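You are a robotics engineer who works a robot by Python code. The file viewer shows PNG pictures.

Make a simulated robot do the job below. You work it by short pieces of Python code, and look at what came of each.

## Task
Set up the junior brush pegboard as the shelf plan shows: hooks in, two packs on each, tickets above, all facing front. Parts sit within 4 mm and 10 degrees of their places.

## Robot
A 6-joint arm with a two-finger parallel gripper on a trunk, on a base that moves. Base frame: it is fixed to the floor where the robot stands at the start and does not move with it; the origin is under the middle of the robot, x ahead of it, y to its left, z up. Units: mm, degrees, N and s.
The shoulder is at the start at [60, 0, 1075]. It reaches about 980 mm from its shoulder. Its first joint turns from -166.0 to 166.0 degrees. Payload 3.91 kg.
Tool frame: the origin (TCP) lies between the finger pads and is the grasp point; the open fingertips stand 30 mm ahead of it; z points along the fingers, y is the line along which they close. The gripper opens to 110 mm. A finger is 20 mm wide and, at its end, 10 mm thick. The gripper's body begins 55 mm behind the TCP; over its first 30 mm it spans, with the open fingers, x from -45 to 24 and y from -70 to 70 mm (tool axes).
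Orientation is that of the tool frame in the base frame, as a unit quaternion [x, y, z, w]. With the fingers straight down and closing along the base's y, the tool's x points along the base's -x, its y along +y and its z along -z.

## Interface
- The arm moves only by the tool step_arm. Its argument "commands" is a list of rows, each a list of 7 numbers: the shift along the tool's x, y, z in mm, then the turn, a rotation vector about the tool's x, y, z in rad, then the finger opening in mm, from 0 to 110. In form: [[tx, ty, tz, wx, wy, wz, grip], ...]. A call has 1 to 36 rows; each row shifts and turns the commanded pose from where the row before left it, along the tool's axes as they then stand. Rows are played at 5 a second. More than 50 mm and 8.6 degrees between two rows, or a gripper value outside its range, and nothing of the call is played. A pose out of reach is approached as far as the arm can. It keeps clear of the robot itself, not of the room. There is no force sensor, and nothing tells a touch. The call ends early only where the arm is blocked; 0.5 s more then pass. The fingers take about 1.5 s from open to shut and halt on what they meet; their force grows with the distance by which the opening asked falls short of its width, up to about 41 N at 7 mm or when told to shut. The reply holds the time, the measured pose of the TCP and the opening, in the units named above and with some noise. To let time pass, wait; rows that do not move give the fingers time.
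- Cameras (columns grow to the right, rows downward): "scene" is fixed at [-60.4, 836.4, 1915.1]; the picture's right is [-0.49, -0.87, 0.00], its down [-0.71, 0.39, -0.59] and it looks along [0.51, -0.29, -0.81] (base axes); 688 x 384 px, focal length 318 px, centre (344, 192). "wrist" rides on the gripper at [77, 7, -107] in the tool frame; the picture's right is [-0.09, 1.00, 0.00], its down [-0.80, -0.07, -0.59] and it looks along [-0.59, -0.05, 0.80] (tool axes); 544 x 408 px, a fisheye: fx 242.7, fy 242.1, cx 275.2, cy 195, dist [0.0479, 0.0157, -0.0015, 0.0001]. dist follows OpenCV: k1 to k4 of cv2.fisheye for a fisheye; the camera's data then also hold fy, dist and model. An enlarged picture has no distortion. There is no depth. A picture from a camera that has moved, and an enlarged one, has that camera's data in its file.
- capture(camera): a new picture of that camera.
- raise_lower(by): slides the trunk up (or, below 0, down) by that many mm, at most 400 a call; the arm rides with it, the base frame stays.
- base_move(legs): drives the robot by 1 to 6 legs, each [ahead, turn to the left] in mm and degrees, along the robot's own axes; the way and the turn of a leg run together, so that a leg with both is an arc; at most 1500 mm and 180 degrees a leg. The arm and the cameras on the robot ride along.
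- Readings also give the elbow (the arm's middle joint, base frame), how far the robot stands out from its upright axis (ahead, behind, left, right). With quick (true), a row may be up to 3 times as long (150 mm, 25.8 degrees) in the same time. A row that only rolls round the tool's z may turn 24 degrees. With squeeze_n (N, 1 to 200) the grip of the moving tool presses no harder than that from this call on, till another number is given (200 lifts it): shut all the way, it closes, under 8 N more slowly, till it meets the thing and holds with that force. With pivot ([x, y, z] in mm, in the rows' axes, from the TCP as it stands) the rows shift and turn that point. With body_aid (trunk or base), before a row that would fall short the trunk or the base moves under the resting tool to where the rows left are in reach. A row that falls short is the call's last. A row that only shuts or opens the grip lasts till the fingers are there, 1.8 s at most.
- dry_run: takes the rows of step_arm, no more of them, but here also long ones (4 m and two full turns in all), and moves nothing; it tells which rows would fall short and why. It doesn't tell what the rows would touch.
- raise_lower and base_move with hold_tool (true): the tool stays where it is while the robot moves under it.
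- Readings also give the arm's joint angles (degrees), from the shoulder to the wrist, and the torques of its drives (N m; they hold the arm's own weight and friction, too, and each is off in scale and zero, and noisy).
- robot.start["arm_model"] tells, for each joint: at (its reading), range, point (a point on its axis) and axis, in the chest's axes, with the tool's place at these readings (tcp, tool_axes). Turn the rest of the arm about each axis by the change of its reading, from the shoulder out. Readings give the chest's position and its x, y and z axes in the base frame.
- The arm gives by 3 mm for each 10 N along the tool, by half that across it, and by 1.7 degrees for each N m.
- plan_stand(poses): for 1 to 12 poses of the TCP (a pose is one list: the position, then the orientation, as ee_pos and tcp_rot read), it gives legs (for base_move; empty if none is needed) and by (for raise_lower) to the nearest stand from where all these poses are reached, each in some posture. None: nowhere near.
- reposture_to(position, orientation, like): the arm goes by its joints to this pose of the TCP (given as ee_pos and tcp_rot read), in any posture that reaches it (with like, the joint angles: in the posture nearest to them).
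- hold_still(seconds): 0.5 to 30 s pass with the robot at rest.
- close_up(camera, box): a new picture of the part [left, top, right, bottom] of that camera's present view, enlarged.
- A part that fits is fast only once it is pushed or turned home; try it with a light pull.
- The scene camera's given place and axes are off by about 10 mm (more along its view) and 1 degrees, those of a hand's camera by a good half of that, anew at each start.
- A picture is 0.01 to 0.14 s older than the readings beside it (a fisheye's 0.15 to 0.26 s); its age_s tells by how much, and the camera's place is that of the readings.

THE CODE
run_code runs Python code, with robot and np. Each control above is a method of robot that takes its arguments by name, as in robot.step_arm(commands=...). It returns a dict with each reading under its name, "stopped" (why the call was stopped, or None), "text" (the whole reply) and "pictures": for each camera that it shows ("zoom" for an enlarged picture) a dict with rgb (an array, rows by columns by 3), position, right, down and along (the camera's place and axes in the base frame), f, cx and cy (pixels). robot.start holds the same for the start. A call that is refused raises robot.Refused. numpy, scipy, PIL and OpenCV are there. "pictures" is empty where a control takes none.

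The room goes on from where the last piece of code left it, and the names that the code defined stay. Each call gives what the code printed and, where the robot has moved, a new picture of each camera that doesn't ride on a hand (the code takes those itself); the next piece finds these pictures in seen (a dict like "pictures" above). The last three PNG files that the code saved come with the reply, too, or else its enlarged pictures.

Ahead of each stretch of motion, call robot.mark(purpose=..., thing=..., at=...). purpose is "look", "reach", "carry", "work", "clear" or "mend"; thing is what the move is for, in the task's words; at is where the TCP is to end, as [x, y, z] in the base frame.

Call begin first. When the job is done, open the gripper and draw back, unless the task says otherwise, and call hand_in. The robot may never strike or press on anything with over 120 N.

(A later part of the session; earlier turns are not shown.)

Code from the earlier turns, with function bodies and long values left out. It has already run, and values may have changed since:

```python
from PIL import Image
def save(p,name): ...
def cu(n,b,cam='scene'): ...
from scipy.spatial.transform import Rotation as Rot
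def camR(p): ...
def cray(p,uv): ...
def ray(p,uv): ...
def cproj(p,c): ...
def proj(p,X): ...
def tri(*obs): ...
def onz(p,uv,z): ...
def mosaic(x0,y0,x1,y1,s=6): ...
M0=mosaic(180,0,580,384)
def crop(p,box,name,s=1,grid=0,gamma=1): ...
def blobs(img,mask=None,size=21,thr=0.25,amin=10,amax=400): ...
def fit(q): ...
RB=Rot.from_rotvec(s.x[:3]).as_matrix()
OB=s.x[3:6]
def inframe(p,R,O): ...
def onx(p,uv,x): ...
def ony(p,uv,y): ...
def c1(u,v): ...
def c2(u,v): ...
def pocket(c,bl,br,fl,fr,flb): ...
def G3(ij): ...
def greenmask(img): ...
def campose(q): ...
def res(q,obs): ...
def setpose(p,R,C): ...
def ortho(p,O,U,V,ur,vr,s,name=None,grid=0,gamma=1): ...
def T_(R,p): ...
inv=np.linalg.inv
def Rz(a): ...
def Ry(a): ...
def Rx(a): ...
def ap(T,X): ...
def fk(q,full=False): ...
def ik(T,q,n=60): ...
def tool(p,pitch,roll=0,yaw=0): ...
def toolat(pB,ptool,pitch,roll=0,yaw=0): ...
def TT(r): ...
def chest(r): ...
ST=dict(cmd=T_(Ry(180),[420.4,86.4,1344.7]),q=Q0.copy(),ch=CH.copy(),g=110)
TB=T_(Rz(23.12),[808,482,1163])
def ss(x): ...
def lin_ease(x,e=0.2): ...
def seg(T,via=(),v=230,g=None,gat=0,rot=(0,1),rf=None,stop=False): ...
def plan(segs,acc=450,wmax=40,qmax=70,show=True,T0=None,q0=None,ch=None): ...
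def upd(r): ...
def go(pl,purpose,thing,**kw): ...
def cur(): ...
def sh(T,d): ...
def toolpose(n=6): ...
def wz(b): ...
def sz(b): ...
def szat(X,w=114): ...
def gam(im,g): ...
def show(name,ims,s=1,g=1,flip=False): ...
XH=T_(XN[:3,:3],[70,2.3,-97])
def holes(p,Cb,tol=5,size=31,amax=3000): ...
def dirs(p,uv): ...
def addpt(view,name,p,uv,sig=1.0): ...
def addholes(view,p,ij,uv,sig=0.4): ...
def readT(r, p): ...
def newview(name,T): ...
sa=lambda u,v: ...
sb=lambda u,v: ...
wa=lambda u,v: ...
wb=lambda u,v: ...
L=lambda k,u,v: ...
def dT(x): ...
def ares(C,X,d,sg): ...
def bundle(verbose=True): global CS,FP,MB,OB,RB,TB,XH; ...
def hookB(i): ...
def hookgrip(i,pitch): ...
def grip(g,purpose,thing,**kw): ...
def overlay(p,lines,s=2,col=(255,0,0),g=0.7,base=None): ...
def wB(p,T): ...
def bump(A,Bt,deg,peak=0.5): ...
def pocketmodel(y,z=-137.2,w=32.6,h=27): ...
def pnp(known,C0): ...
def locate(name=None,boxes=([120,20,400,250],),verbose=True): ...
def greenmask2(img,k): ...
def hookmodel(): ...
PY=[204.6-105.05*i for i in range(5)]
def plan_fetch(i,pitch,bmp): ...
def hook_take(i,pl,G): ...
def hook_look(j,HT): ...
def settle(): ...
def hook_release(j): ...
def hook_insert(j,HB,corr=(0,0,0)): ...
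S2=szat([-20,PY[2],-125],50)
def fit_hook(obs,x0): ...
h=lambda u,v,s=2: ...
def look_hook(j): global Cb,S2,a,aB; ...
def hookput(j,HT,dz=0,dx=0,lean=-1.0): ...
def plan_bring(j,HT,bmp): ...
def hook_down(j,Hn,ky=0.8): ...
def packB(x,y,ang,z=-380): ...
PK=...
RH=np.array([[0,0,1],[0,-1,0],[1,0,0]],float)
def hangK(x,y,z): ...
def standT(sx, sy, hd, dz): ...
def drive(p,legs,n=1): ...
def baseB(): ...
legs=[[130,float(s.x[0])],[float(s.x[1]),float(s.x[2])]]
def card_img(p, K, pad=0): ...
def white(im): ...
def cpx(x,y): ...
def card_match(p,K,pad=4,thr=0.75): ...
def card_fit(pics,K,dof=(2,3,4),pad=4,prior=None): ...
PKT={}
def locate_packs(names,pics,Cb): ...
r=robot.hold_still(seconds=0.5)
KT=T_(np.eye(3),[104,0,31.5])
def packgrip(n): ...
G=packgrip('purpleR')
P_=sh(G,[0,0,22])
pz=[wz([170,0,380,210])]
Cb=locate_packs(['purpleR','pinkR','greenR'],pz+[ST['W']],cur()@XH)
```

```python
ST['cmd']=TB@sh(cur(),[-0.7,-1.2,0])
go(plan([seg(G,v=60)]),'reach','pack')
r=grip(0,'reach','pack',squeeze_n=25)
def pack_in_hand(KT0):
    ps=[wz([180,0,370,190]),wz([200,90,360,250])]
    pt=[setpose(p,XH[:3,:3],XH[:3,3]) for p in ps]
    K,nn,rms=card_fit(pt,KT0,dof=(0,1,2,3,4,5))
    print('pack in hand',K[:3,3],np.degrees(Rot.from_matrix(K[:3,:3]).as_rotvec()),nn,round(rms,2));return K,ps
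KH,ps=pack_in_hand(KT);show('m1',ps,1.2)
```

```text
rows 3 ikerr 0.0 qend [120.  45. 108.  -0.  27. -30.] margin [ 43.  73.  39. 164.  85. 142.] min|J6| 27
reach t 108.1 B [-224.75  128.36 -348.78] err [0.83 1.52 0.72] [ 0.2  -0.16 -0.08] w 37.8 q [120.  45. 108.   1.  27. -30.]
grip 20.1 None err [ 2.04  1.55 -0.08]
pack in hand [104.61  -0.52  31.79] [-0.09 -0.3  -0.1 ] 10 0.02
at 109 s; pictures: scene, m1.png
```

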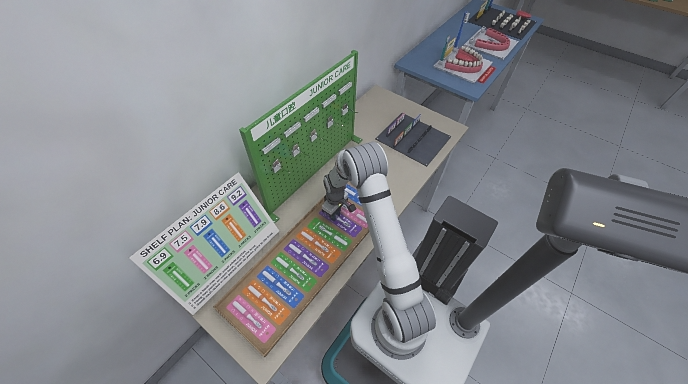

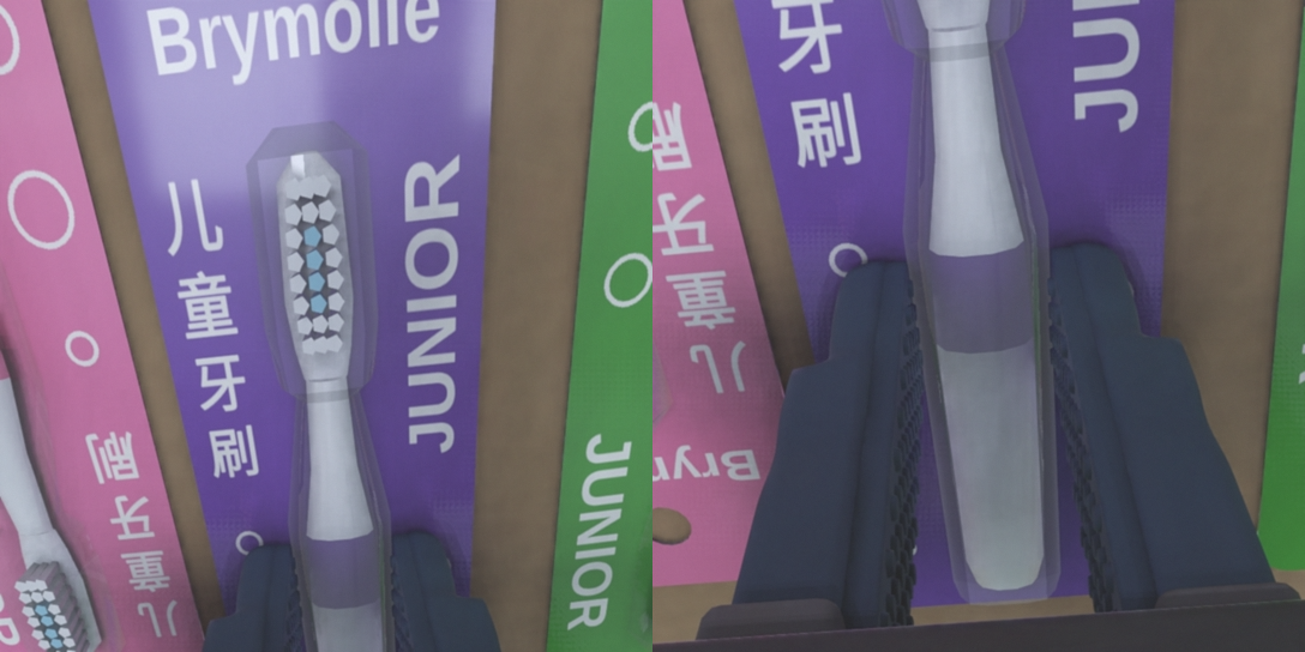

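```python
TIPY=[PY[0]+0.1,PY[1]+0.3,PY[2]+0.35,PY[3]+0.7,PY[4]+0.45]
def jrot(A,Bt,qa,qb,w5=None):
    K=inv(ST['ch'])@TB;qa,e1=ik(K@A,qa);qb,e2=ik(K@Bt,qb);assert e1<1 and e2<1,(e1,e2)
    Rk=K[:3,:3].T
    return (lambda x: Rk@fk(qa+(qb-qa)*float(np.clip(x,0,1)))[:3,:3]),qa,qb
def boxpts(x,y,z): return np.array([[a_,b_,c_] for a_ in x for b_ in y for c_ in z],float)
BODY=np.r_[boxpts([-24,24],[-70,70],[-55,-100]),boxpts([-45],[-25,25],[-55,-100]),boxpts([60,105],[-18,22],[-90,-135]),boxpts([-10,10],[-32,32],[30])]
CARD=boxpts([16,-80,-174],[-29,29],[0,-17])
def clear(P,rad=0):
    def bd(lo,hi): return np.linalg.norm(np.maximum(np.maximum(np.array(lo)-P,P-np.array(hi)),0),axis=1).min()-rad
    return np.array([bd([-430,-750,-500],[200,750,-360]),bd([-79,-250,-306],[0,238,-112]),bd([-12,-310,-400],[30,310,110]),bd([-88,305,-400],[100,750,-100]),bd([-280,-625,-400],[-125,-365,-326])])
def check(pl,KH=None,skip=(3,3)):
    out=[]
    for T in pl['Ts'][skip[0]:len(pl['Ts'])-skip[1]]:
        P=ap(T,BODY)
        if KH is not None:P=np.r_[P,ap(T@KH,CARD)]
        out.append(np.minimum(clear(P),clear(ap(T,[[0,0,-205]]),75)))
    print('clear table,hooks,board,plan,tickets',np.min(out,0).round(0))
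def plan_hang(j,KH,xs=-90):
    A=cur();up=sh(A,[0,0,30]);E=hangK(xs,TIPY[j],-125.6)@inv(KH)
    rf,qa,qb=jrot(up,E,ST['q'],[125,55,95,140,70,20])
    pe=E[:3,3];pu=up[:3,3]
    pl=plan([seg(up,v=120),seg(E,via=[pu+[0,0,130],[-250,0.35*pu[1]+0.65*pe[1],-200],pe+[-110,0,0]],rf=rf,rot=(0.06,0.93))])
    check(pl,KH);return pl
pl=plan_hang(4,KH)
print(pl['Qs'][::12].round(0));print(np.array([np.r_[t[:3,3],(t@KH)[:3,3]] for t in pl['Ts']])[::2].round(0))
print(robot.dry_run(commands=pl['rows'])['text'])
```

```text
rows 29 ikerr 0.0 qend [151.  73.  60. 112.  69.  43.] margin [  8.  45.  39.  52.  42. 129.] min|J6| 27
clear table,hooks,board,plan,tickets [ 44.  68. 135. 158. 132.]
[[120.  45. 108.  -0.  27. -30.]
 [120.  41. 108.  -0.  30. -30.]
 [122.  37. 107.   1.  36. -30.]
 [127.  36. 102.   9.  45. -24.]
 [135.  39.  95.  22.  53. -11.]
 [143.  42.  90.  36.  59.   2.]
 [149.  47.  86.  52.  63.  13.]
 [154.  53.  83.  71.  66.  22.]
 [156.  59.  80.  91.  70.  30.]
 [155.  66.  74. 108.  73.  36.]
 [152.  71.  63. 111.  70.  42.]]
[[-226.  127. -350. -330.  127. -381.]
 [-226.  127. -318. -330.  127. -349.]
 [-228.  100. -258. -332.  114. -290.]
 [-230.   73. -240. -325.  116. -270.]
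 [-231.   50. -230. -312.  119. -257.]
 [-232.   26. -224. -292.  116. -242.]
 [-232.    1. -219. -268.  104. -226.]
 [-232.  -24. -216. -242.   84. -209.]
 [-231.  -51. -215. -217.   55. -191.]
 [-228.  -77. -214. -195.   18. -173.]
 [-224. -104. -215. -177.  -26. -155.]
 [-218. -131. -217. -165.  -75. -140.]
 [-208. -158. -220. -158. -126. -129.]
 [-187. -189. -225. -150. -181. -123.]
 [-130. -215. -230.  -99. -215. -126.]]
would fall short: row 13, 14, 15, 16, 17, 18, 19, 20, 21, 22, 23, 24, 25 (row 13: the arm would meet the robot's body; short by 12.0 mm and 8.0 degrees; no clear posture reaches the last pose from here; it does with the base -200.0 mm ahead and 0.0 to the left; with body_aid the robot looks for a place from which the rows are in reach)
at 109 s; pictures: scene
```

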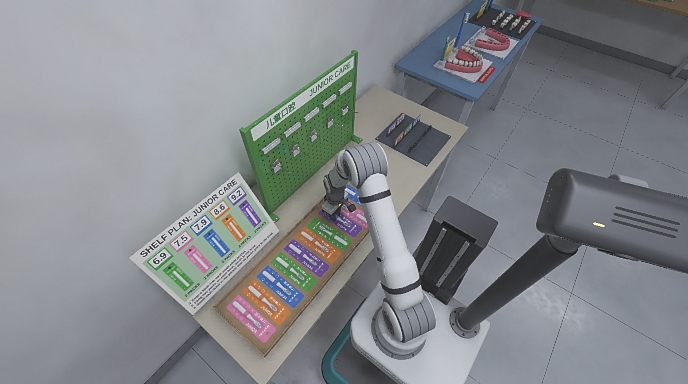

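```python
def rows_to(Ts):
    rows=[];A=cur()
    for b in Ts:
        D=inv(A)@b;rows.append([*map(float,D[:3,3]),*map(float,Rot.from_matrix(D[:3,:3]).as_rotvec()),float(ST['g'])]);A=b
    return rows
bp=baseB();ch0=ST['ch'].copy()
for turn in(-8,-14,-20):
    Mv=T_(np.eye(3),[bp[0],bp[1],0])@T_(Rz(-turn),[0,0,0])@T_(np.eye(3),[-bp[0],-bp[1],0])
    Ts=[sh(cur(),[0,0,100])]+[Mv@t for t in pl['Ts'][6:]]+[Mv@hangK(-18,TIPY[4],-130)@inv(KH)]
    print(turn,robot.dry_run(commands=rows_to(Ts))['text'][:200])
Sn=mosaic(330,170,560,384,3);SnB=inframe(Sn,RB,OB)
ortho(SnB,(0,0,915-1165),(0,-1,0),(-1,0,0),(-600,200),(350,1000),1.3,'m1',50)
crop(M0,(1600,1100,2400,2304),'m2',0.8)
```

```text
-8 would fall short: row 13, 14, 15, 16, 17, 18, 19, 20, 21, 22, 23, 24, 25, 26 (row 13: the arm would meet the robot's body; short by 14.0 mm and 8.0 degrees; another posture of the arm reaches the last
-14 would fall short: row 17, 18, 19, 20, 21, 22, 23, 24, 25 (row 17: the arm would meet the robot's body; short by 13.0 mm and 8.0 degrees; another posture of the arm reaches the last pose; with body_aid
-20 every row is in reach
at 109 s; pictures: scene, m1.png, m2.png
```

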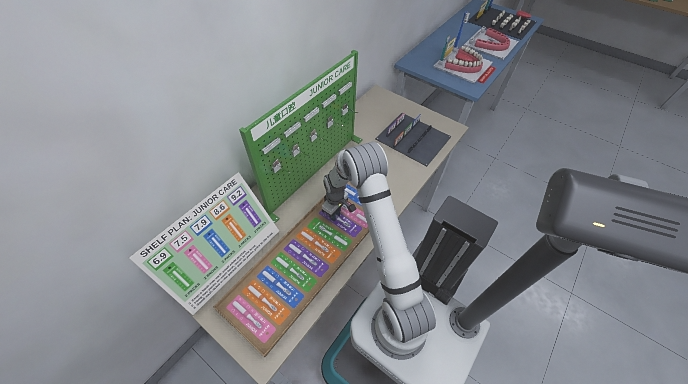

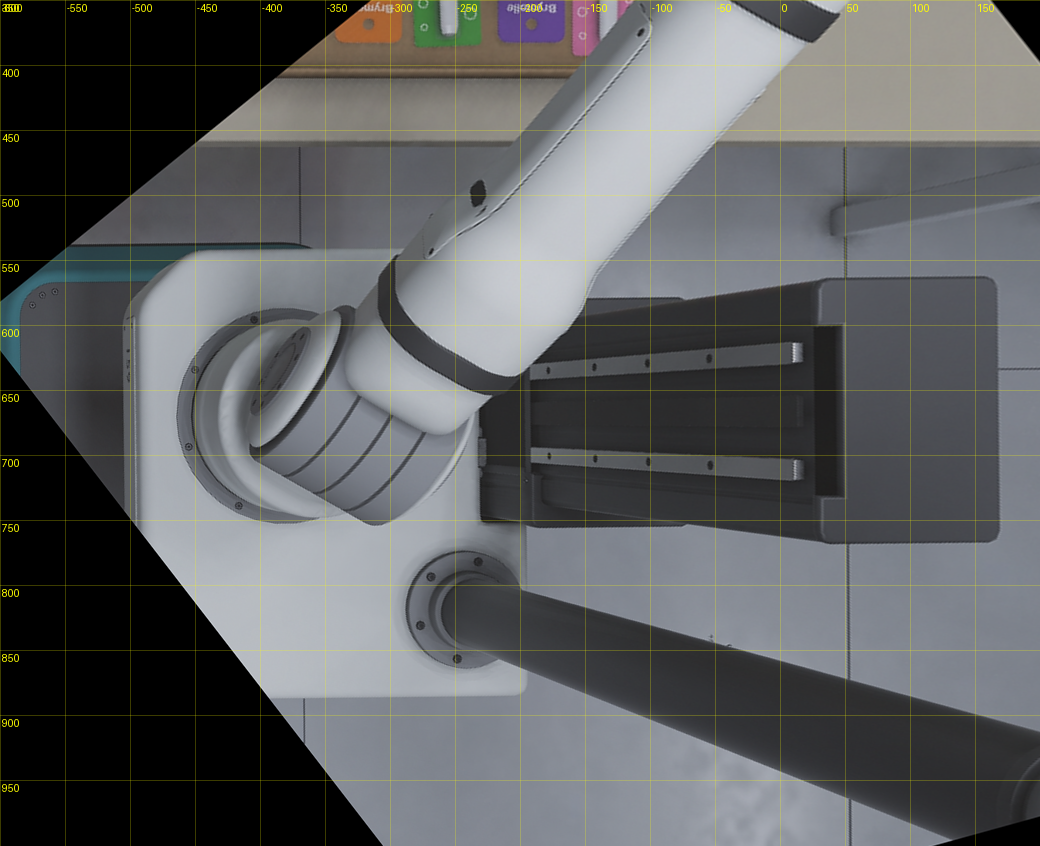

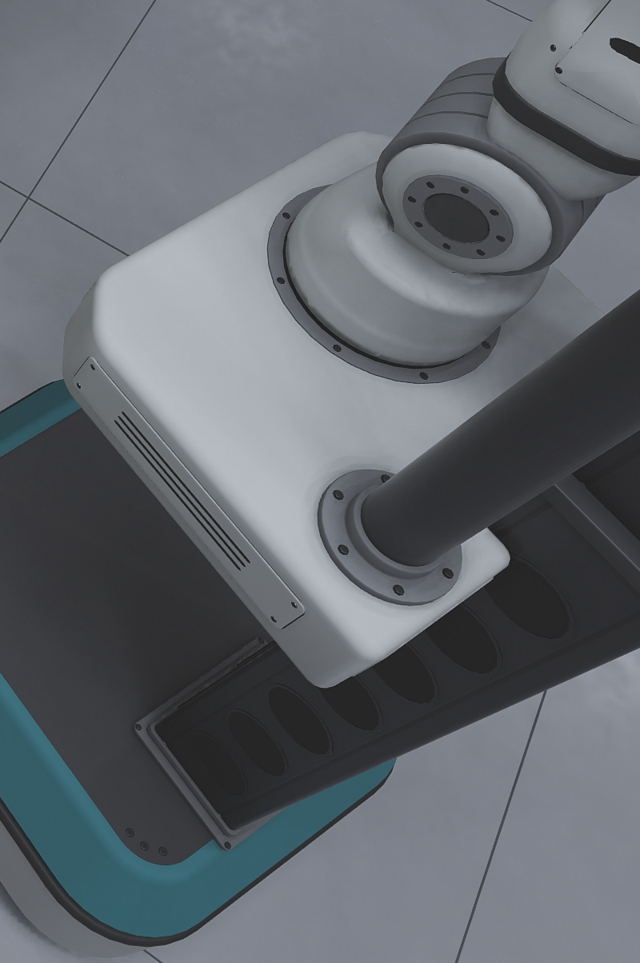

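```python
go(plan([seg(sh(cur(),[0,0,105]),v=170)]),'carry','pack')
c0=inv(chest(ST['r']))@ST['cmd']
Mv=T_(np.eye(3),[bp[0],bp[1],0])@T_(Rz(-28),[0,0,0])@T_(np.eye(3),[-bp[0],-bp[1],0])
robot.mark(purpose='carry',thing='pack',at=[float(round(x,1)) for x in (TB@Mv@cur())[:3,3]])
r=robot.base_move(legs=[[0,-28]]);upd(r);print(r['text']);print(baseB())
settle();ST['cmd']=readT(ST['r'],ST['W']);print(cur(),inv(TB)@chest(ST['r'])@c0)
Cb=locate_packs(['pinkR','blueR','greenR','orangeR'],[wz([300,60,500,250]),ST['W']],cur()@XH)
KH,ps=pack_in_hand(KH)
Image.fromarray(ST['W']['rgb']).resize((1088,816),Image.LANCZOS).save('w.png')
```

```text
rows 5 ikerr 0.0 qend [120.  33. 108.  -0.  39. -30.] margin [ 44.  73.  39. 164.  76. 142.] min|J6| 27
carry t 110.6 B [-224.02  127.51 -244.08] err [1.56 0.67 0.42] [-0.09  0.14  0.06] w 20.1 q [120.  33. 108.  -0.  39. -29.]
t: 112.7
ee_pos: [511.4, 283.5, 921.3]
tcp_rot: [0.045, 0.999, 0.001, -0.003]
gripper_width: 20.1
joint angles: [120.3, 33.2, 0.0, 107.7, 0.1, 39.4, -29.6]
joint torques: [-0.07, -21.23, 0.21, -4.57, 0.17, -0.02, -0.09]
elbow: [294.8, 434.5, 1389.9]
trunk travel left (down, up): [-500.0, 110.0]
robot x, y, heading: [88.1, 517.5, 85.5]
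stands out: [260.0, 260.0, 266.0, 503.0]
chest position: [85.7, 516.0, 1076.4]
chest axes: [[0.0773, 0.997, 0.0006], [-0.997, 0.0773, -0.0001], [-0.0002, -0.0005, 1.0]]
[-648.12  314.95   62.69]
[[  -0.88    0.47   -0.   -347.79]
 [   0.47    0.88    0.    -62.36]
 [   0.      0.     -1.   -243.48]
 [   0.      0.      0.      1.  ]] [[  -0.88    0.47   -0.   -349.3 ]
 [   0.47    0.88   -0.    -62.83]
 [   0.     -0.     -1.   -243.85]
 [   0.      0.      0.      1.  ]]
pack points 65 rms 0.34 seen-cmd [ 0.36 -0.85 -1.5 ] [ 0.12 -0.15 -0.04]
pack in hand [104.61  -0.43  31.67] [-0.08 -0.2  -0.06] 12 0.02
at 113 s; pictures: scene, w.png
```

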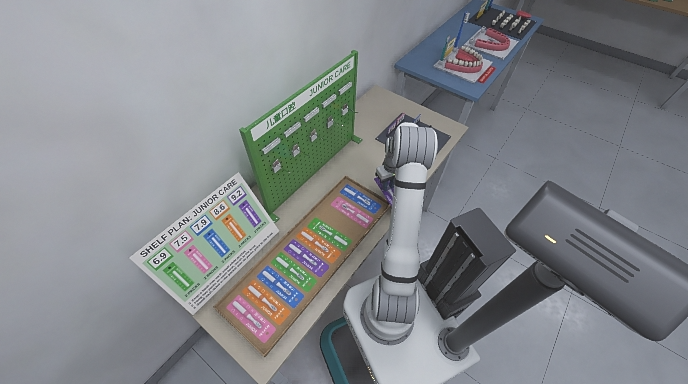

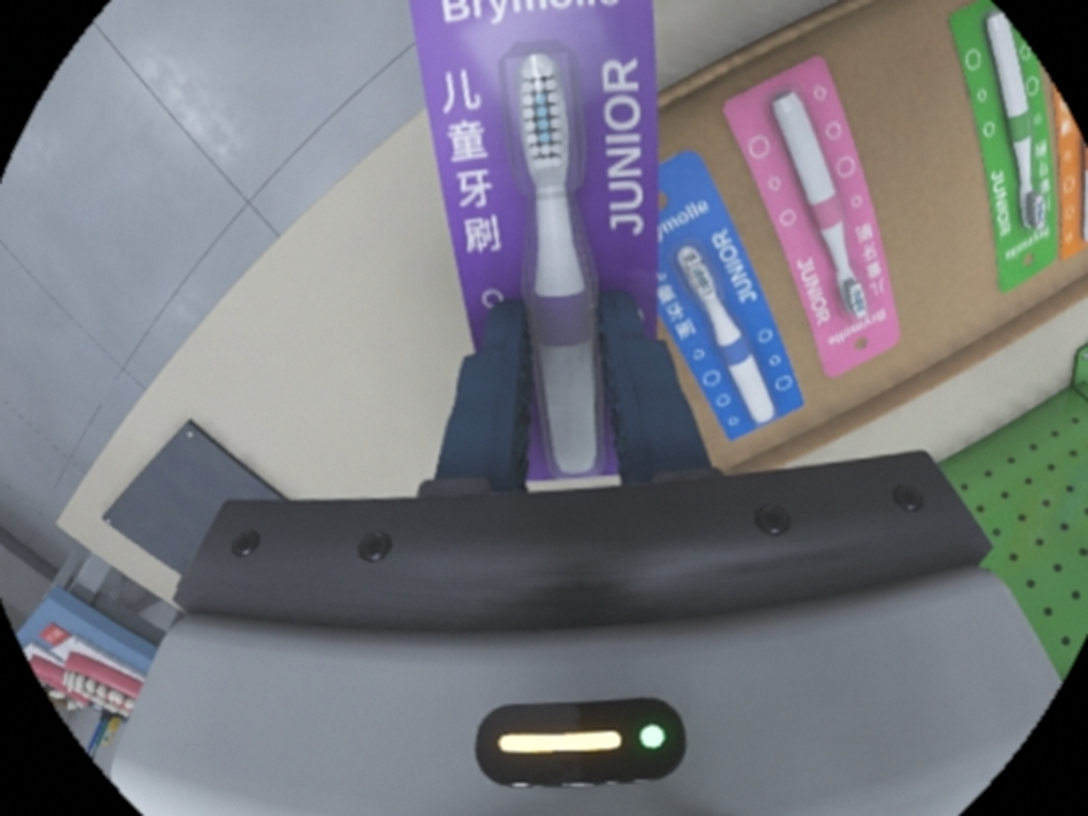

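```python
ST['cmd']=TB@Cb@inv(XH)
A=cur();E=hangK(-92,TIPY[4],-125.6)@inv(KH)
rf,qa,qb=jrot(A,E,ST['q'],[125,55,95,120,70,40])
pl=plan([seg(E,via=[A[:3,3]+[40,-50,30],E[:3,3]+[-100,0,0]],rf=rf,rot=(0,0.92))]);check(pl,KH)
Ts=pl['Ts'][1::2]+[E,hangK(-18,TIPY[4],-130)@inv(KH),E]+[hangK(x,TIPY[j],-126)@inv(KH) for j,x in[(3,-110),(2,-110),(1,-110),(0,-110),(0,-90),(0,-18)]]
print(robot.dry_run(commands=rows_to(Ts))['text'],len(Ts))
for j,x in[(0,-130),(0,-110),(0,-18),(1,-110),(4,-18)]:print(j,x,ik(inv(ST['ch'])@TB@hangK(x,TIPY[j],-126)@inv(KH),[100,55,110,150,80,10]))
print(robot.dry_run(commands=pl['rows'])['text'])
```

```text
rows 24 ikerr 0.0 qend [126.  68.  71. 111.  73.  38.] margin [ 31.  50.  40.  53.  40. 134.] min|J6| 39
clear table,hooks,board,plan,tickets [ 51.  57. 124. 362. 120.]
every row is in reach 21
0 -130 (array([ 95.59,  49.78, 139.74, 146.67,  98.17,  -5.14]), np.float64(4.401478595217245e-05))
0 -110 (array([ 93.66,  49.65, 137.16, 148.78,  96.04,  -3.46]), np.float64(1.9736923036758418e-05))
0 -18 (array([ 86.94,  50.81, 124.06, 155.61,  85.53,   2.18]), np.float64(0.001059524424023943))
1 -110 (array([107.08,  50.36, 126.92, 135.53,  88.26,   1.98]), np.float64(0.00025693405098920234))
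4 -18 (array([120.52,  73.13,  59.28, 113.11,  67.03,  42.84]), np.float64(0.0004039116277744802))
every row is in reach
at 113 s; pictures: scene
```

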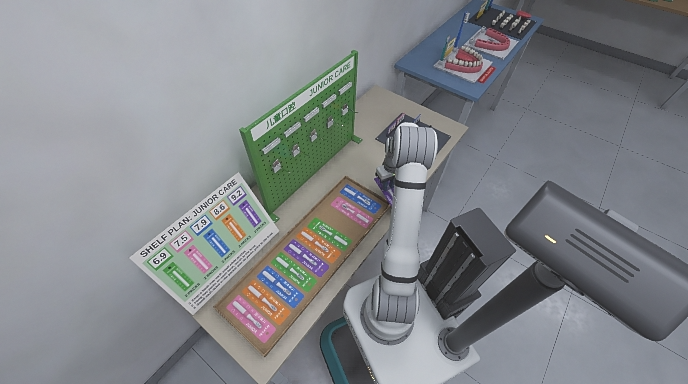

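```python
go(pl,'carry','pack')
def pack_look(j,KH0,name=None):
    global Cb,S2
    settle();Cb=locate(name,boxes=([280,20,520,240],[40,20,240,240]));KH,ps=pack_in_hand(KH0)
    KB=Cb@inv(XH)@KH;hole=ap(KB,[-0.2,0.15,0]);print('hole',hole,'tip y',TIPY[j],'tilt',np.degrees(Rot.from_matrix(KB[:3,:3]@RH.T).as_rotvec()))
    S2=szat([-60,PY[j],-135],60)
    an=np.linspace(0,2*np.pi,17);ln=[ap(KB,np.c_[5*np.cos(an),5*np.sin(an),0*an]),ap(KB,[[-174,-29,0],[16,-29,0],[16,29,0],[-174,29,0]])]
    overlay(S2,ln,1.6).save('m2.png');return KH,KB
KH,KB=pack_look(4,KH)
Image.fromarray(ST['W']['rgb']).resize((1088,816),Image.LANCZOS).save('w.png')
```

```text
carry t 118.6 B [-123.21 -217.87 -229.78] err [ 0.09 -2.36  0.54] [ 0.21 -0.1  -0.06] w 20.1 q [126.  68.  71. 111.  73.  38.]
holes 244 rms 0.21 tool seen - read [-2.05 -1.58  0.75] [ 0.1  -0.01  0.09]
pack in hand [104.54  -0.34  31.77] [-0.08 -0.29 -0.03] 12 0.01
hole [ -93.98 -217.11 -125.12] tip y -215.15 tilt [0.14 0.07 0.09]
at 119 s; pictures: scene, m2.png, w.png
```

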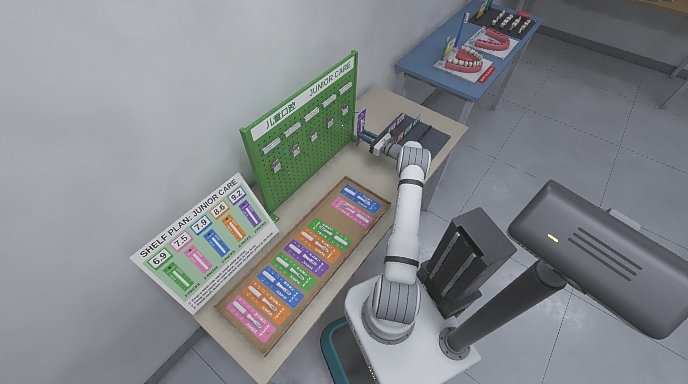

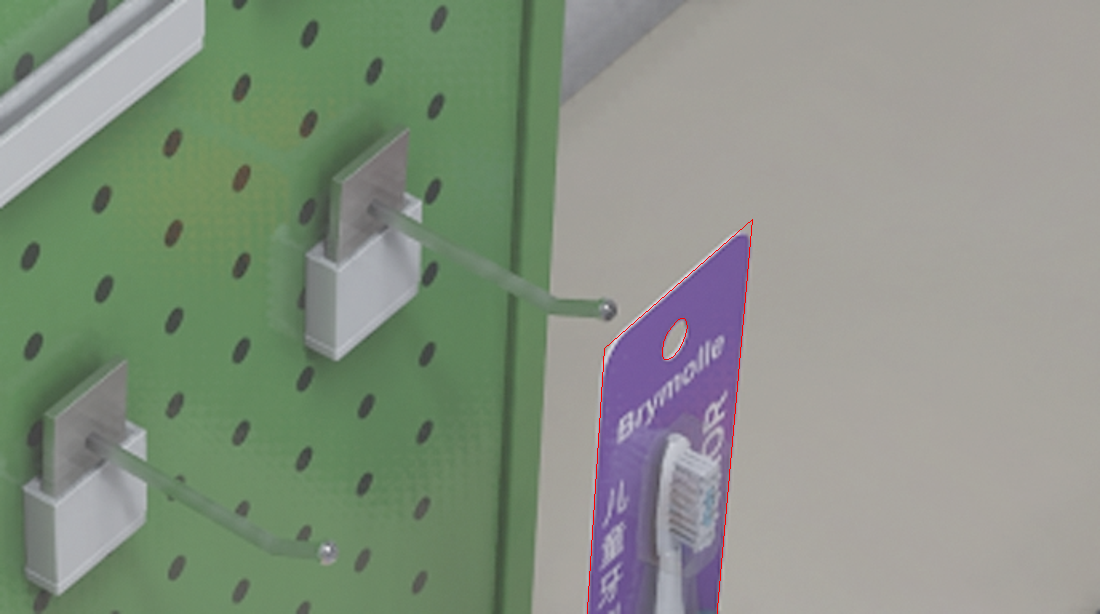

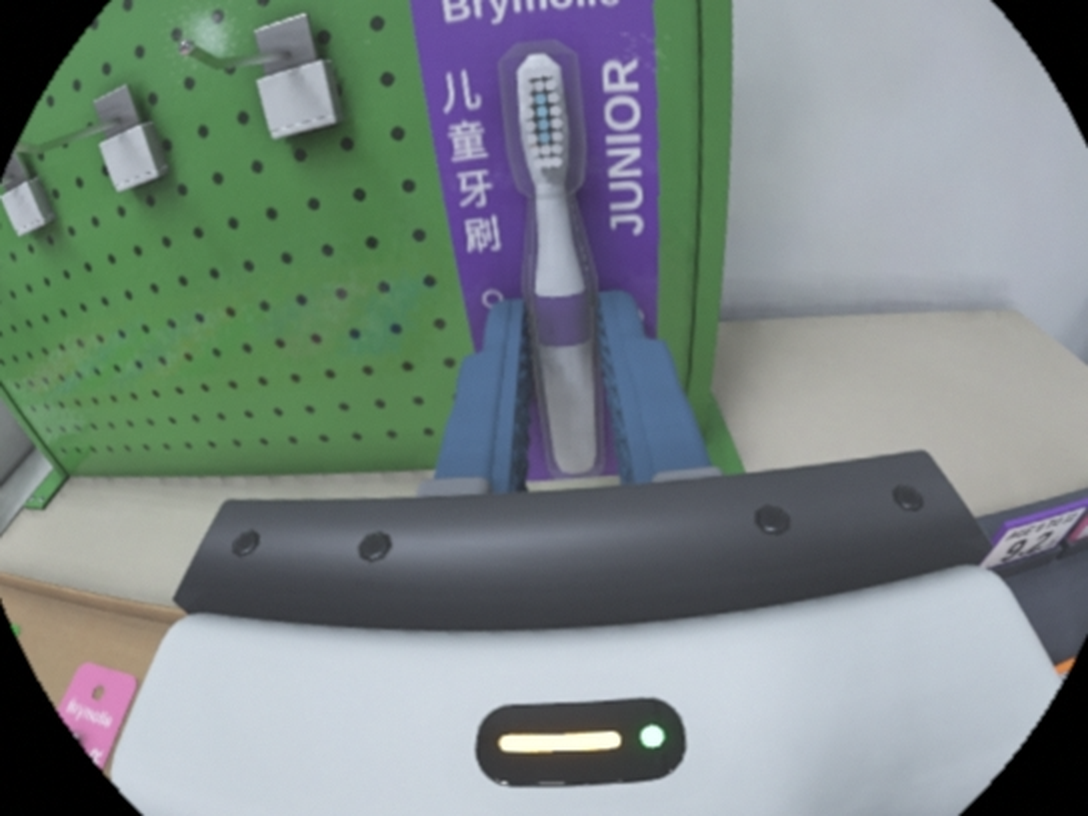

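```python
def rodz(x): return np.interp(x,[-76,-60.2,-7.3],[-125.5,-131.8,-129.3])
def thread(j,KB,xf):
    hole=ap(KB,[-0.2,0.15,0]);A=cur();y=TIPY[j]
    P=lambda x,z: sh(A,np.array([x,y,z])-hole)
    segs=[seg(P(-79,-125.4),via=[P(0.5*(hole[0]-79),-125.4)[:3,3]],v=45),seg(P(-60,-131.0),via=[P(-73,-125.6)[:3,3],P(-67,-130.5)[:3,3]],v=45),
          seg(P(xf,rodz(xf)-2.2),via=[P(xf-6,rodz(xf)+0.3)[:3,3],P(xf-1,rodz(xf)+0.3)[:3,3]],v=55)]
    go(plan(segs,acc=250),'carry','pack')
thread(4,KB,-18)
KH,KB=pack_look(4,KH)
```

```text
rows 9 ikerr 0.0 qend [120.  74.  60. 114.  67.  42.] margin [ 38.  44.  58.  50.  42. 130.] min|J6| 67
carry t 121.2 B [ -47.15 -213.19 -237.08] err [0.17 0.36 0.12] [ 0.05 -0.07  0.13] w 20.1 q [120.  74.  60. 114.  67.  42.]
holes 136 rms 0.22 tool seen - read [-1.69 -0.13  0.38] [ 0.1  -0.03  0.14]
pack in hand [104.53  -0.31  31.76] [-0.06 -0.27 -0.01] 12 0.02
hole [ -17.68 -213.69 -132.37] tip y -215.15 tilt [0.16 0.04 0.16]
at 122 s; pictures: scene, m2.png
```

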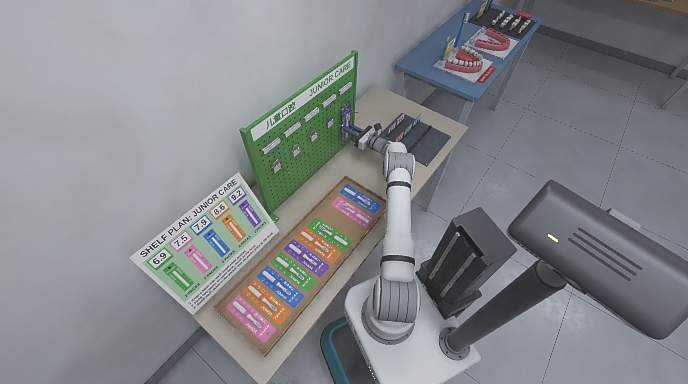

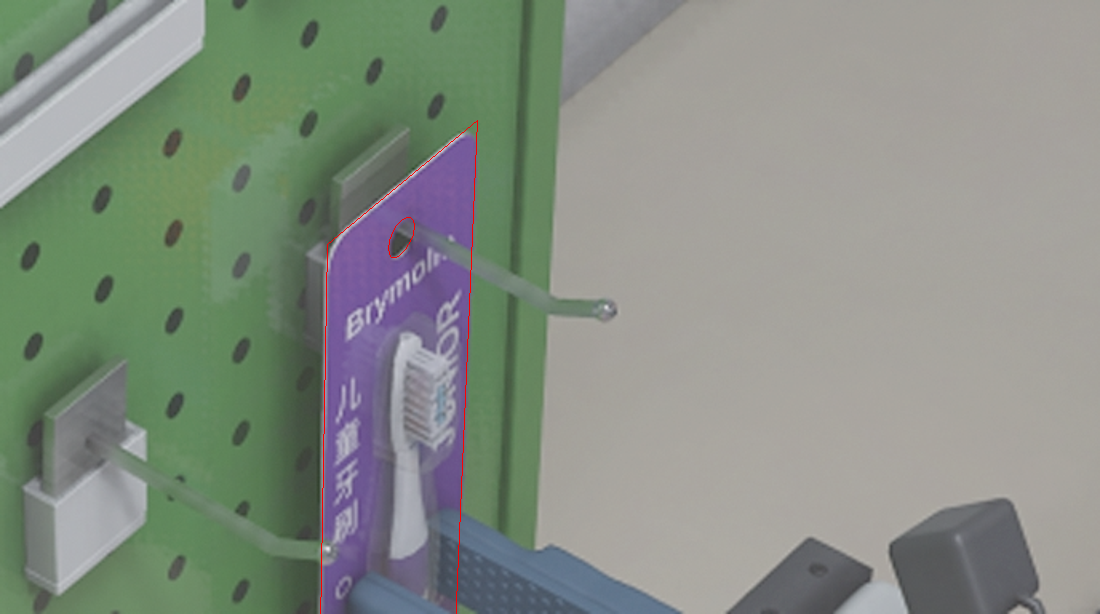

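```python
def pack_release(j,KH0):
    grip(38,'clear','pack');settle();Cb=locate(None,boxes=(),verbose=False);K,ps=pack_in_hand(KH0);KB=Cb@inv(XH)@K
    print('HUNG hole',ap(KB,[-0.2,0.15,0]),'tilt',np.degrees(Rot.from_matrix(KB[:3,:3]@RH.T).as_rotvec()))
    return KB
KBh=pack_release(4,KH)
S2=szat([-30,PY[4],-190],70)
overlay(S2,[ap(KBh,[[-30,0,0],[-30,0,-z_],[-58,0,-z_]]) for z_ in(10,15,20)],2).save('m2.png')
def plan_next(n):
    A=cur();G=packgrip(n);out=A.copy();out[0,3]=min(A[0,3]-45,-112);P_=sh(G,[0,0,25])
    q_g=[ST['q'][0],40,100,0,35,150 if n in('greenR','pinkR') else 0]
    rf,qa,qb=jrot(out,P_,ST['q'],q_g);po=out[:3,3];pg=P_[:3,3]
    pl=plan([seg(out,v=150),seg(P_,via=[po+[-110,0,0],[-240,0.4*po[1]+0.6*pg[1],-170],pg+[0,0,130]],rf=rf,rot=(0.04,0.88)),seg(G,v=70)])
    check(pl,None,(4,4));return pl
pl=plan_next('purpleL');print(pl['Qs'][::14].round(0));print(robot.dry_run(commands=pl['rows'])['text'])
```

```text
grip 38.2 None err [ 0.09  0.18 -0.18]
pack in hand [104.71  -0.36  31.97] [-0.11  1.86 -0.84] 15 0.02
HUNG hole [ -18.02 -214.02 -132.36] tilt [-0.65 -2.11  0.06]
rows 34 ikerr 0.0 qend [ 67.  37. 129.  -0.  14.  -4.] margin [ 35.  44.  18.  50.  39. 130.] min|J6| 14
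clear table,hooks,board,plan,tickets [ 50.  35. 102.  67. 115.]
[[120.  74.  60. 114.  67.  42.]
 [124.  70.  69. 112.  72.  38.]
 [128.  64.  81. 110.  76.  32.]
 [129.  57.  91.  98.  74.  29.]
 [127.  49.  94.  77.  69.  28.]
 [122.  43.  97.  57.  66.  26.]
 [115.  37. 101.  40.  62.  20.]
 [106.  31. 107.  27.  56.  12.]
 [ 95.  26. 115.  15.  48.   3.]
 [ 85.  23. 122.   5.  39.  -7.]
 [ 76.  22. 127.   1.  31. -11.]
 [ 69.  27. 129.  -0.  24.  -6.]
 [ 67.  34. 129.  -0.  17.  -4.]]
every row is in reach
at 124 s; pictures: scene, m2.png
```

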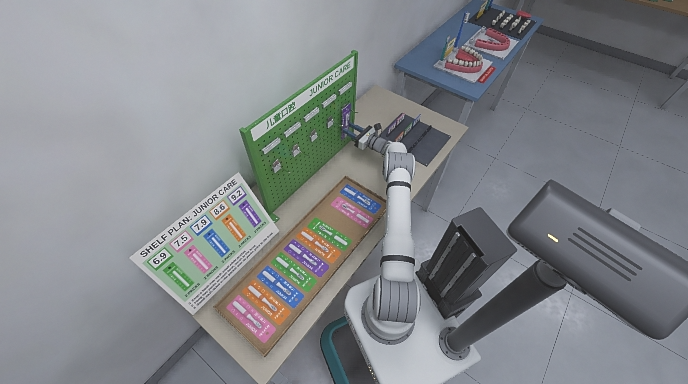

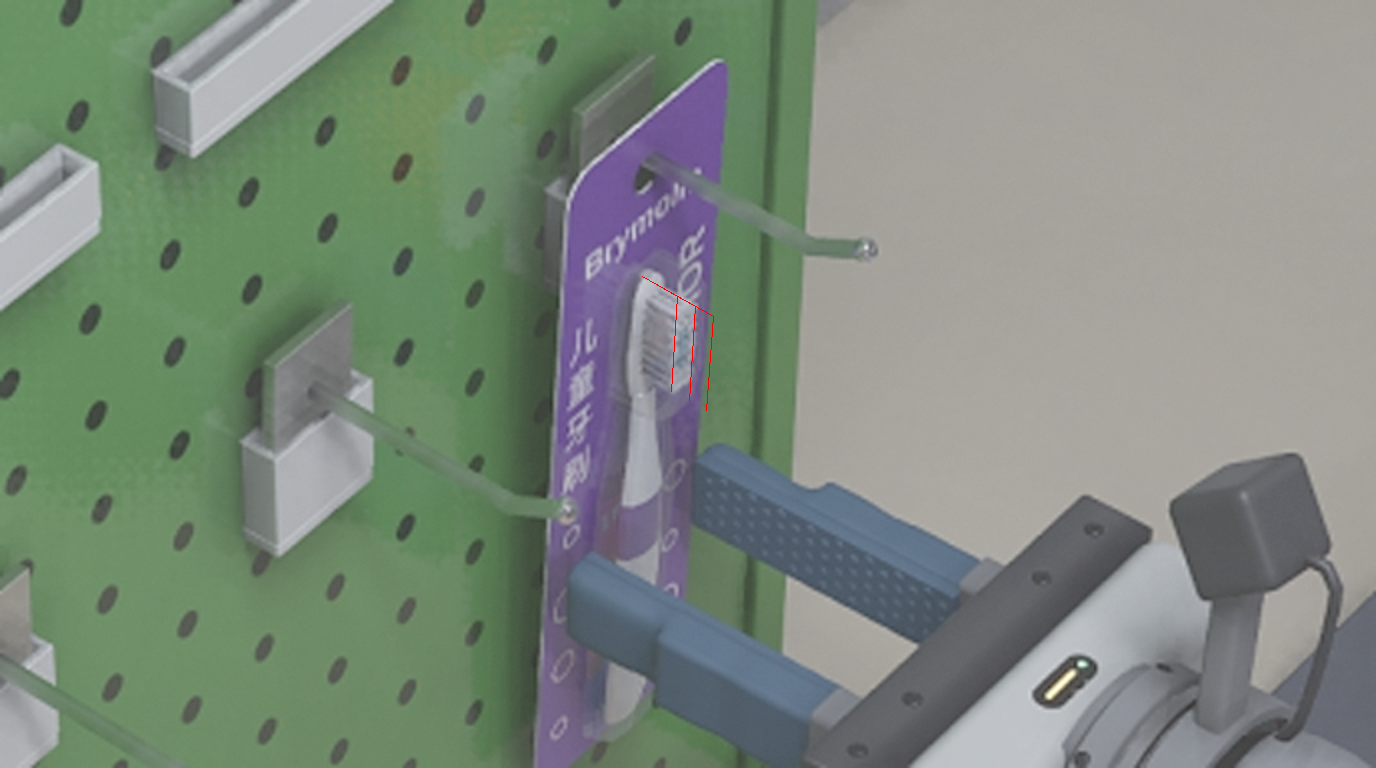

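```python
def pack_take(n,pl=None):
    if pl is None:pl=plan_next(n)
    t=robot.dry_run(commands=pl['rows'][:36])['text'];assert t.startswith('every row'),t
    go(pl,'reach','pack');r=grip(0,'reach','pack',squeeze_n=25);assert 18<r['gripper_width']<22,r['gripper_width']
    KH,ps=pack_in_hand(KT);return KH
def plan_hang(j,KH,xs=-86):
    A=cur();up=sh(A,[0,0,30]);E=hangK(xs,TIPY[j],-126.0)@inv(KH)
    rf,qa,qb=jrot(up,E,ST['q'],[105,55,95,140,75,15])
    pe=E[:3,3];pu=up[:3,3]
    pl=plan([seg(up,v=120),seg(E,via=[pu+[0,0,130],[-240,0.35*pu[1]+0.65*pe[1],-190],pe+[-100,0,0]],rf=rf,rot=(0.06,0.92))])
    check(pl,KH);return pl
def pack_bring(j,KH,pl=None):
    if pl is None:pl=plan_hang(j,KH)
    t=robot.dry_run(commands=pl['rows'][:36])['text'];assert t.startswith('every row'),t
    go(pl,'carry','pack');return pack_look(j,KH)
KH=pack_take('purpleL',pl)
KH,KB=pack_bring(4,KH)
```

```text
reach t 131.2 B [-224.84  338.41 -349.78] err [ 0.55 -1.62 -0.28] [-0.    0.    0.06] w 38.0 q [ 67.  37. 128.  -0.  14.  -4.]
grip 20.1 None err [ 0.59 -1.53 -0.38]
pack in hand [104.49   0.36  30.78] [-0.1  -0.05  0.36] 10 0.02
rows 31 ikerr 0.0 qend [125.  68.  70. 111.  72.  38.] margin [ 35.  50.  18.  53.  38. 134.] min|J6| 14
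clear table,hooks,board,plan,tickets [ 42.  59. 126.  64. 143.]
carry t 139.0 B [-117.59 -216.87 -230.68] err [-0.9  -1.36 -0.16] [ 0.17 -0.07  0.09] w 19.9 q [126.  68.  70. 111.  73.  38.]
holes 233 rms 0.21 tool seen - read [-1.99 -1.24 -0.2 ] [0.12 0.07 0.19]
pack in hand [104.44   0.29  30.77] [-0.08 -0.02  0.32] 12 0.02
hole [ -87.88 -216.59 -126.49] tip y -215.15 tilt [0.08 0.03 0.21]
at 140 s; pictures: scene, m2.png
```

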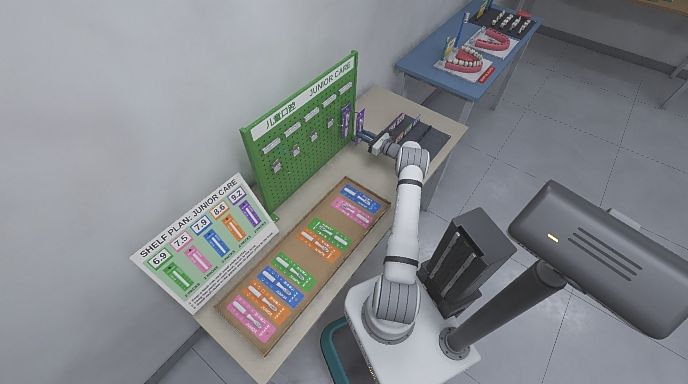

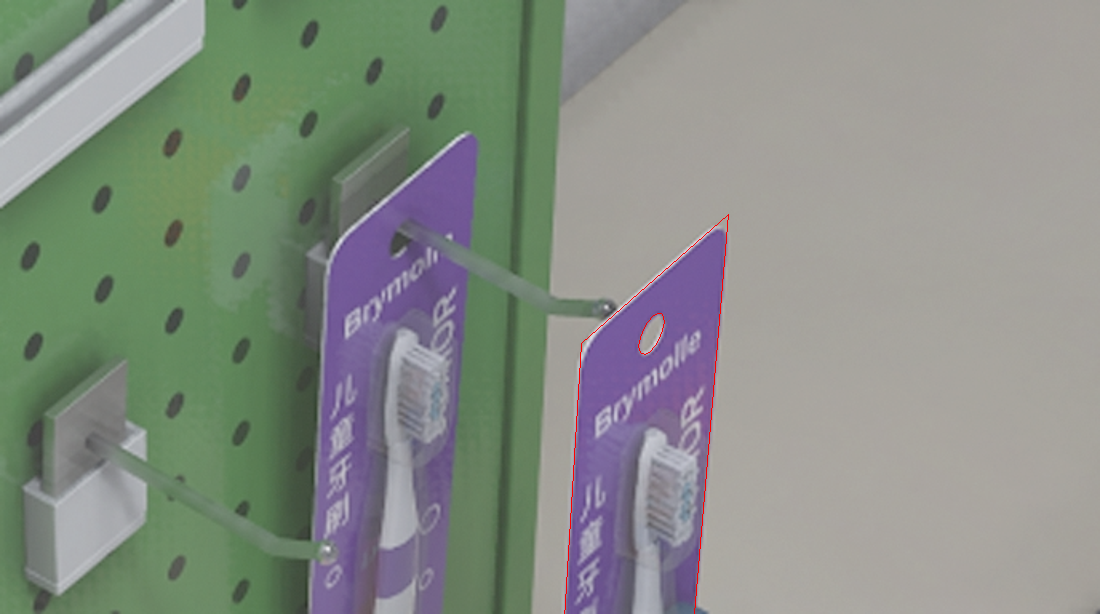

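```python
KT=T_(np.eye(3),[104,0,31.9])
def thread(j,KB,xf,ky=0.55):
    hole=ap(KB,[-0.2,0.15,0]);A=cur();y=hole[1]+ky*(TIPY[j]-hole[1])
    assert abs(hole[1]-TIPY[j])<3.5 and abs(hole[2]+125.5)<3.5,hole
    P=lambda x,z: sh(A,np.array([x,y,z])-hole)
    segs=[seg(P(-79,-125.4),via=[P(0.5*(hole[0]-79),-125.4)[:3,3]],v=45),seg(P(-60,-131.0),via=[P(-73,-125.6)[:3,3],P(-67,-130.5)[:3,3]],v=45),
          seg(P(xf,rodz(xf)-2.0),via=[P(xf-6,rodz(xf)+0.3)[:3,3],P(xf-1,rodz(xf)+0.3)[:3,3]],v=55)]
    go(plan(segs,acc=250),'carry','pack')
def pack_hang(j,KH,KB,xf):
    thread(j,KB,xf)
    K2,KB2=pack_look(j,KH);D=inv(KH)@K2
    assert np.linalg.norm(D[:3,3])<1.5 and abs(KB2[0,3]-xf)<2.5,(D,KB2)
    pack_release(j,K2)
    show('m1',[szat([-40,PY[j],-170],70)],1.3)
pack_hang(4,KH,KB,-42)
KH=pack_take('orangeR')
KH,KB=pack_bring(3,KH)
```

```text
rows 6 ikerr 0.0 qend [122.  72.  63. 113.  69.  40.] margin [ 39.  46.  61.  51.  43. 132.] min|J6| 69
carry t 141.0 B [ -69.81 -215.48 -238.98] err [ 0.99 -0.77 -2.01] [0.19 0.01 0.27] w 19.9 q [122.  72.  63. 113.  69.  40.]
holes 165 rms 0.20 tool seen - read [-1.79 -0.16 -0.56] [0.13 0.06 0.21]
pack in hand [104.43   0.27  30.76] [-0.07 -0.01  0.31] 12 0.02
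hole [ -41.82 -214.69 -133.29] tip y -215.15 tilt [0.08 0.02 0.24]
grip 38.0 None err [ 0.43 -1.07 -2.11]
pack in hand [104.57   0.22  31.14] [-0.06  3.32  0.06] 15 0.02
HUNG hole [ -41.9  -215.13 -133.32] tilt [-0.14 -3.32  0.26]
rows 32 ikerr 0.0 qend [ 77.  38. 127.  -0.  16. -14.] margin [ 35.  46.  20.  51.  39. 132.] min|J6| 16
clear table,hooks,board,plan,tickets [ 62.  60. 127.  78. 136.]
reach t 151.1 B [-225.52  268.4  -349.58] err [-0.08 -0.56 -0.48] [-0.    0.    0.07] w 38.0 q [ 77.  38. 127.  -0.  15. -14.]
grip 0.0 None err [-0.03 -0.69 -0.38]
Traceback (most recent call last):
  File "code61", line 16, in <module>
    KH=pack_take('orangeR')
  File "code60", line 4, in pack_take
    go(pl,'reach','pack');r=grip(0,'reach','pack',squeeze_n=25);assert 18<r['gripper_width']<22,r['gripper_width']
                                                                       ^^^^^^^^^^^^^^^^^^^^^^^^
AssertionError: 0.0
at 153 s; pictures: scene, m2.png, m1.png
```

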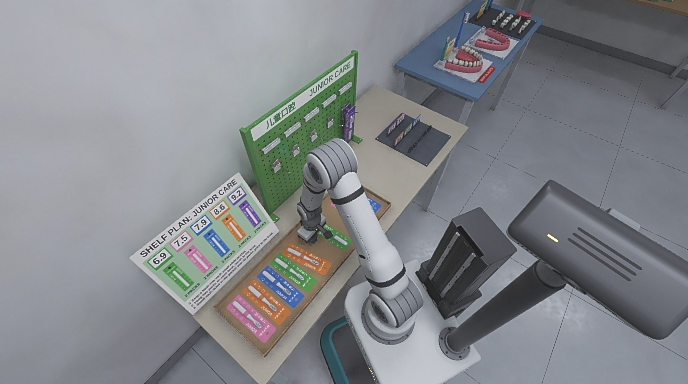

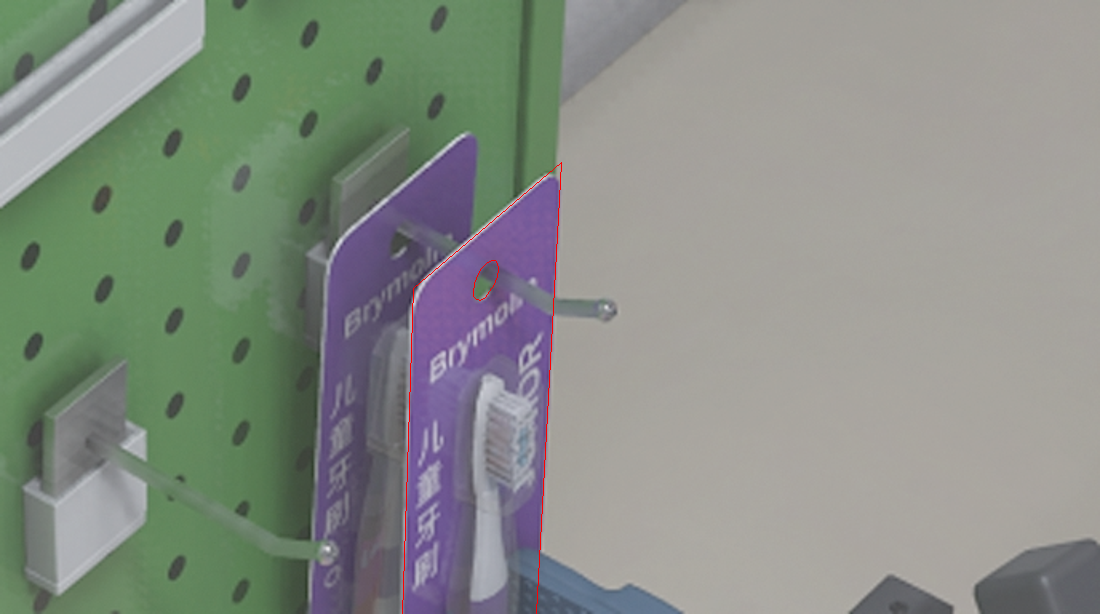

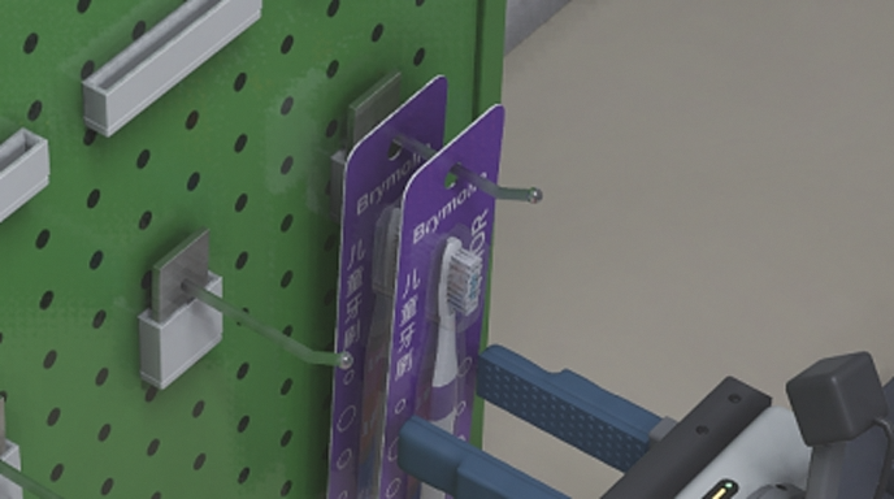

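```python
ST['W']=robot.capture(camera='wrist')['pictures']['wrist']
Image.fromarray(ST['W']['rgb']).resize((1088,816),Image.LANCZOS).save('w.png')
Mn=inframe(mosaic(210,170,400,360,5),RB,OB)
ortho(Mn,(0,0,-381),(0,-1,0),(-1,0,0),(-700,100),(100,430),1.8,'m1',50)
print(ST['r']['text'])
```

```text
t: 152.6
ee_pos: [495.8, 638.3, 815.8]
tcp_rot: [-0.197, 0.98, 0.0, 0.0]
gripper_width: 0.0
joint angles: [76.8, 37.7, 0.0, 126.8, -0.1, 15.5, -13.9]
joint torques: [-0.29, -19.55, 0.42, -2.07, 0.09, 0.12, 0.0]
elbow: [363.9, 619.3, 1367.2]
joints allow a turn about the tool's z of: [180.0, -160.0]
trunk travel left (down, up): [-500.0, 110.0]
robot x, y, heading: [80.5, 514.0, 85.7]
stands out: [260.0, 260.0, 266.0, 450.0]
chest position: [85.1, 516.4, 1074.7]
chest axes: [[0.0775, 0.997, 0.0], [-0.997, 0.0775, 0.0], [0.0, 0.0, 1.0]]
at 153 s; pictures: w.png, m1.png
```

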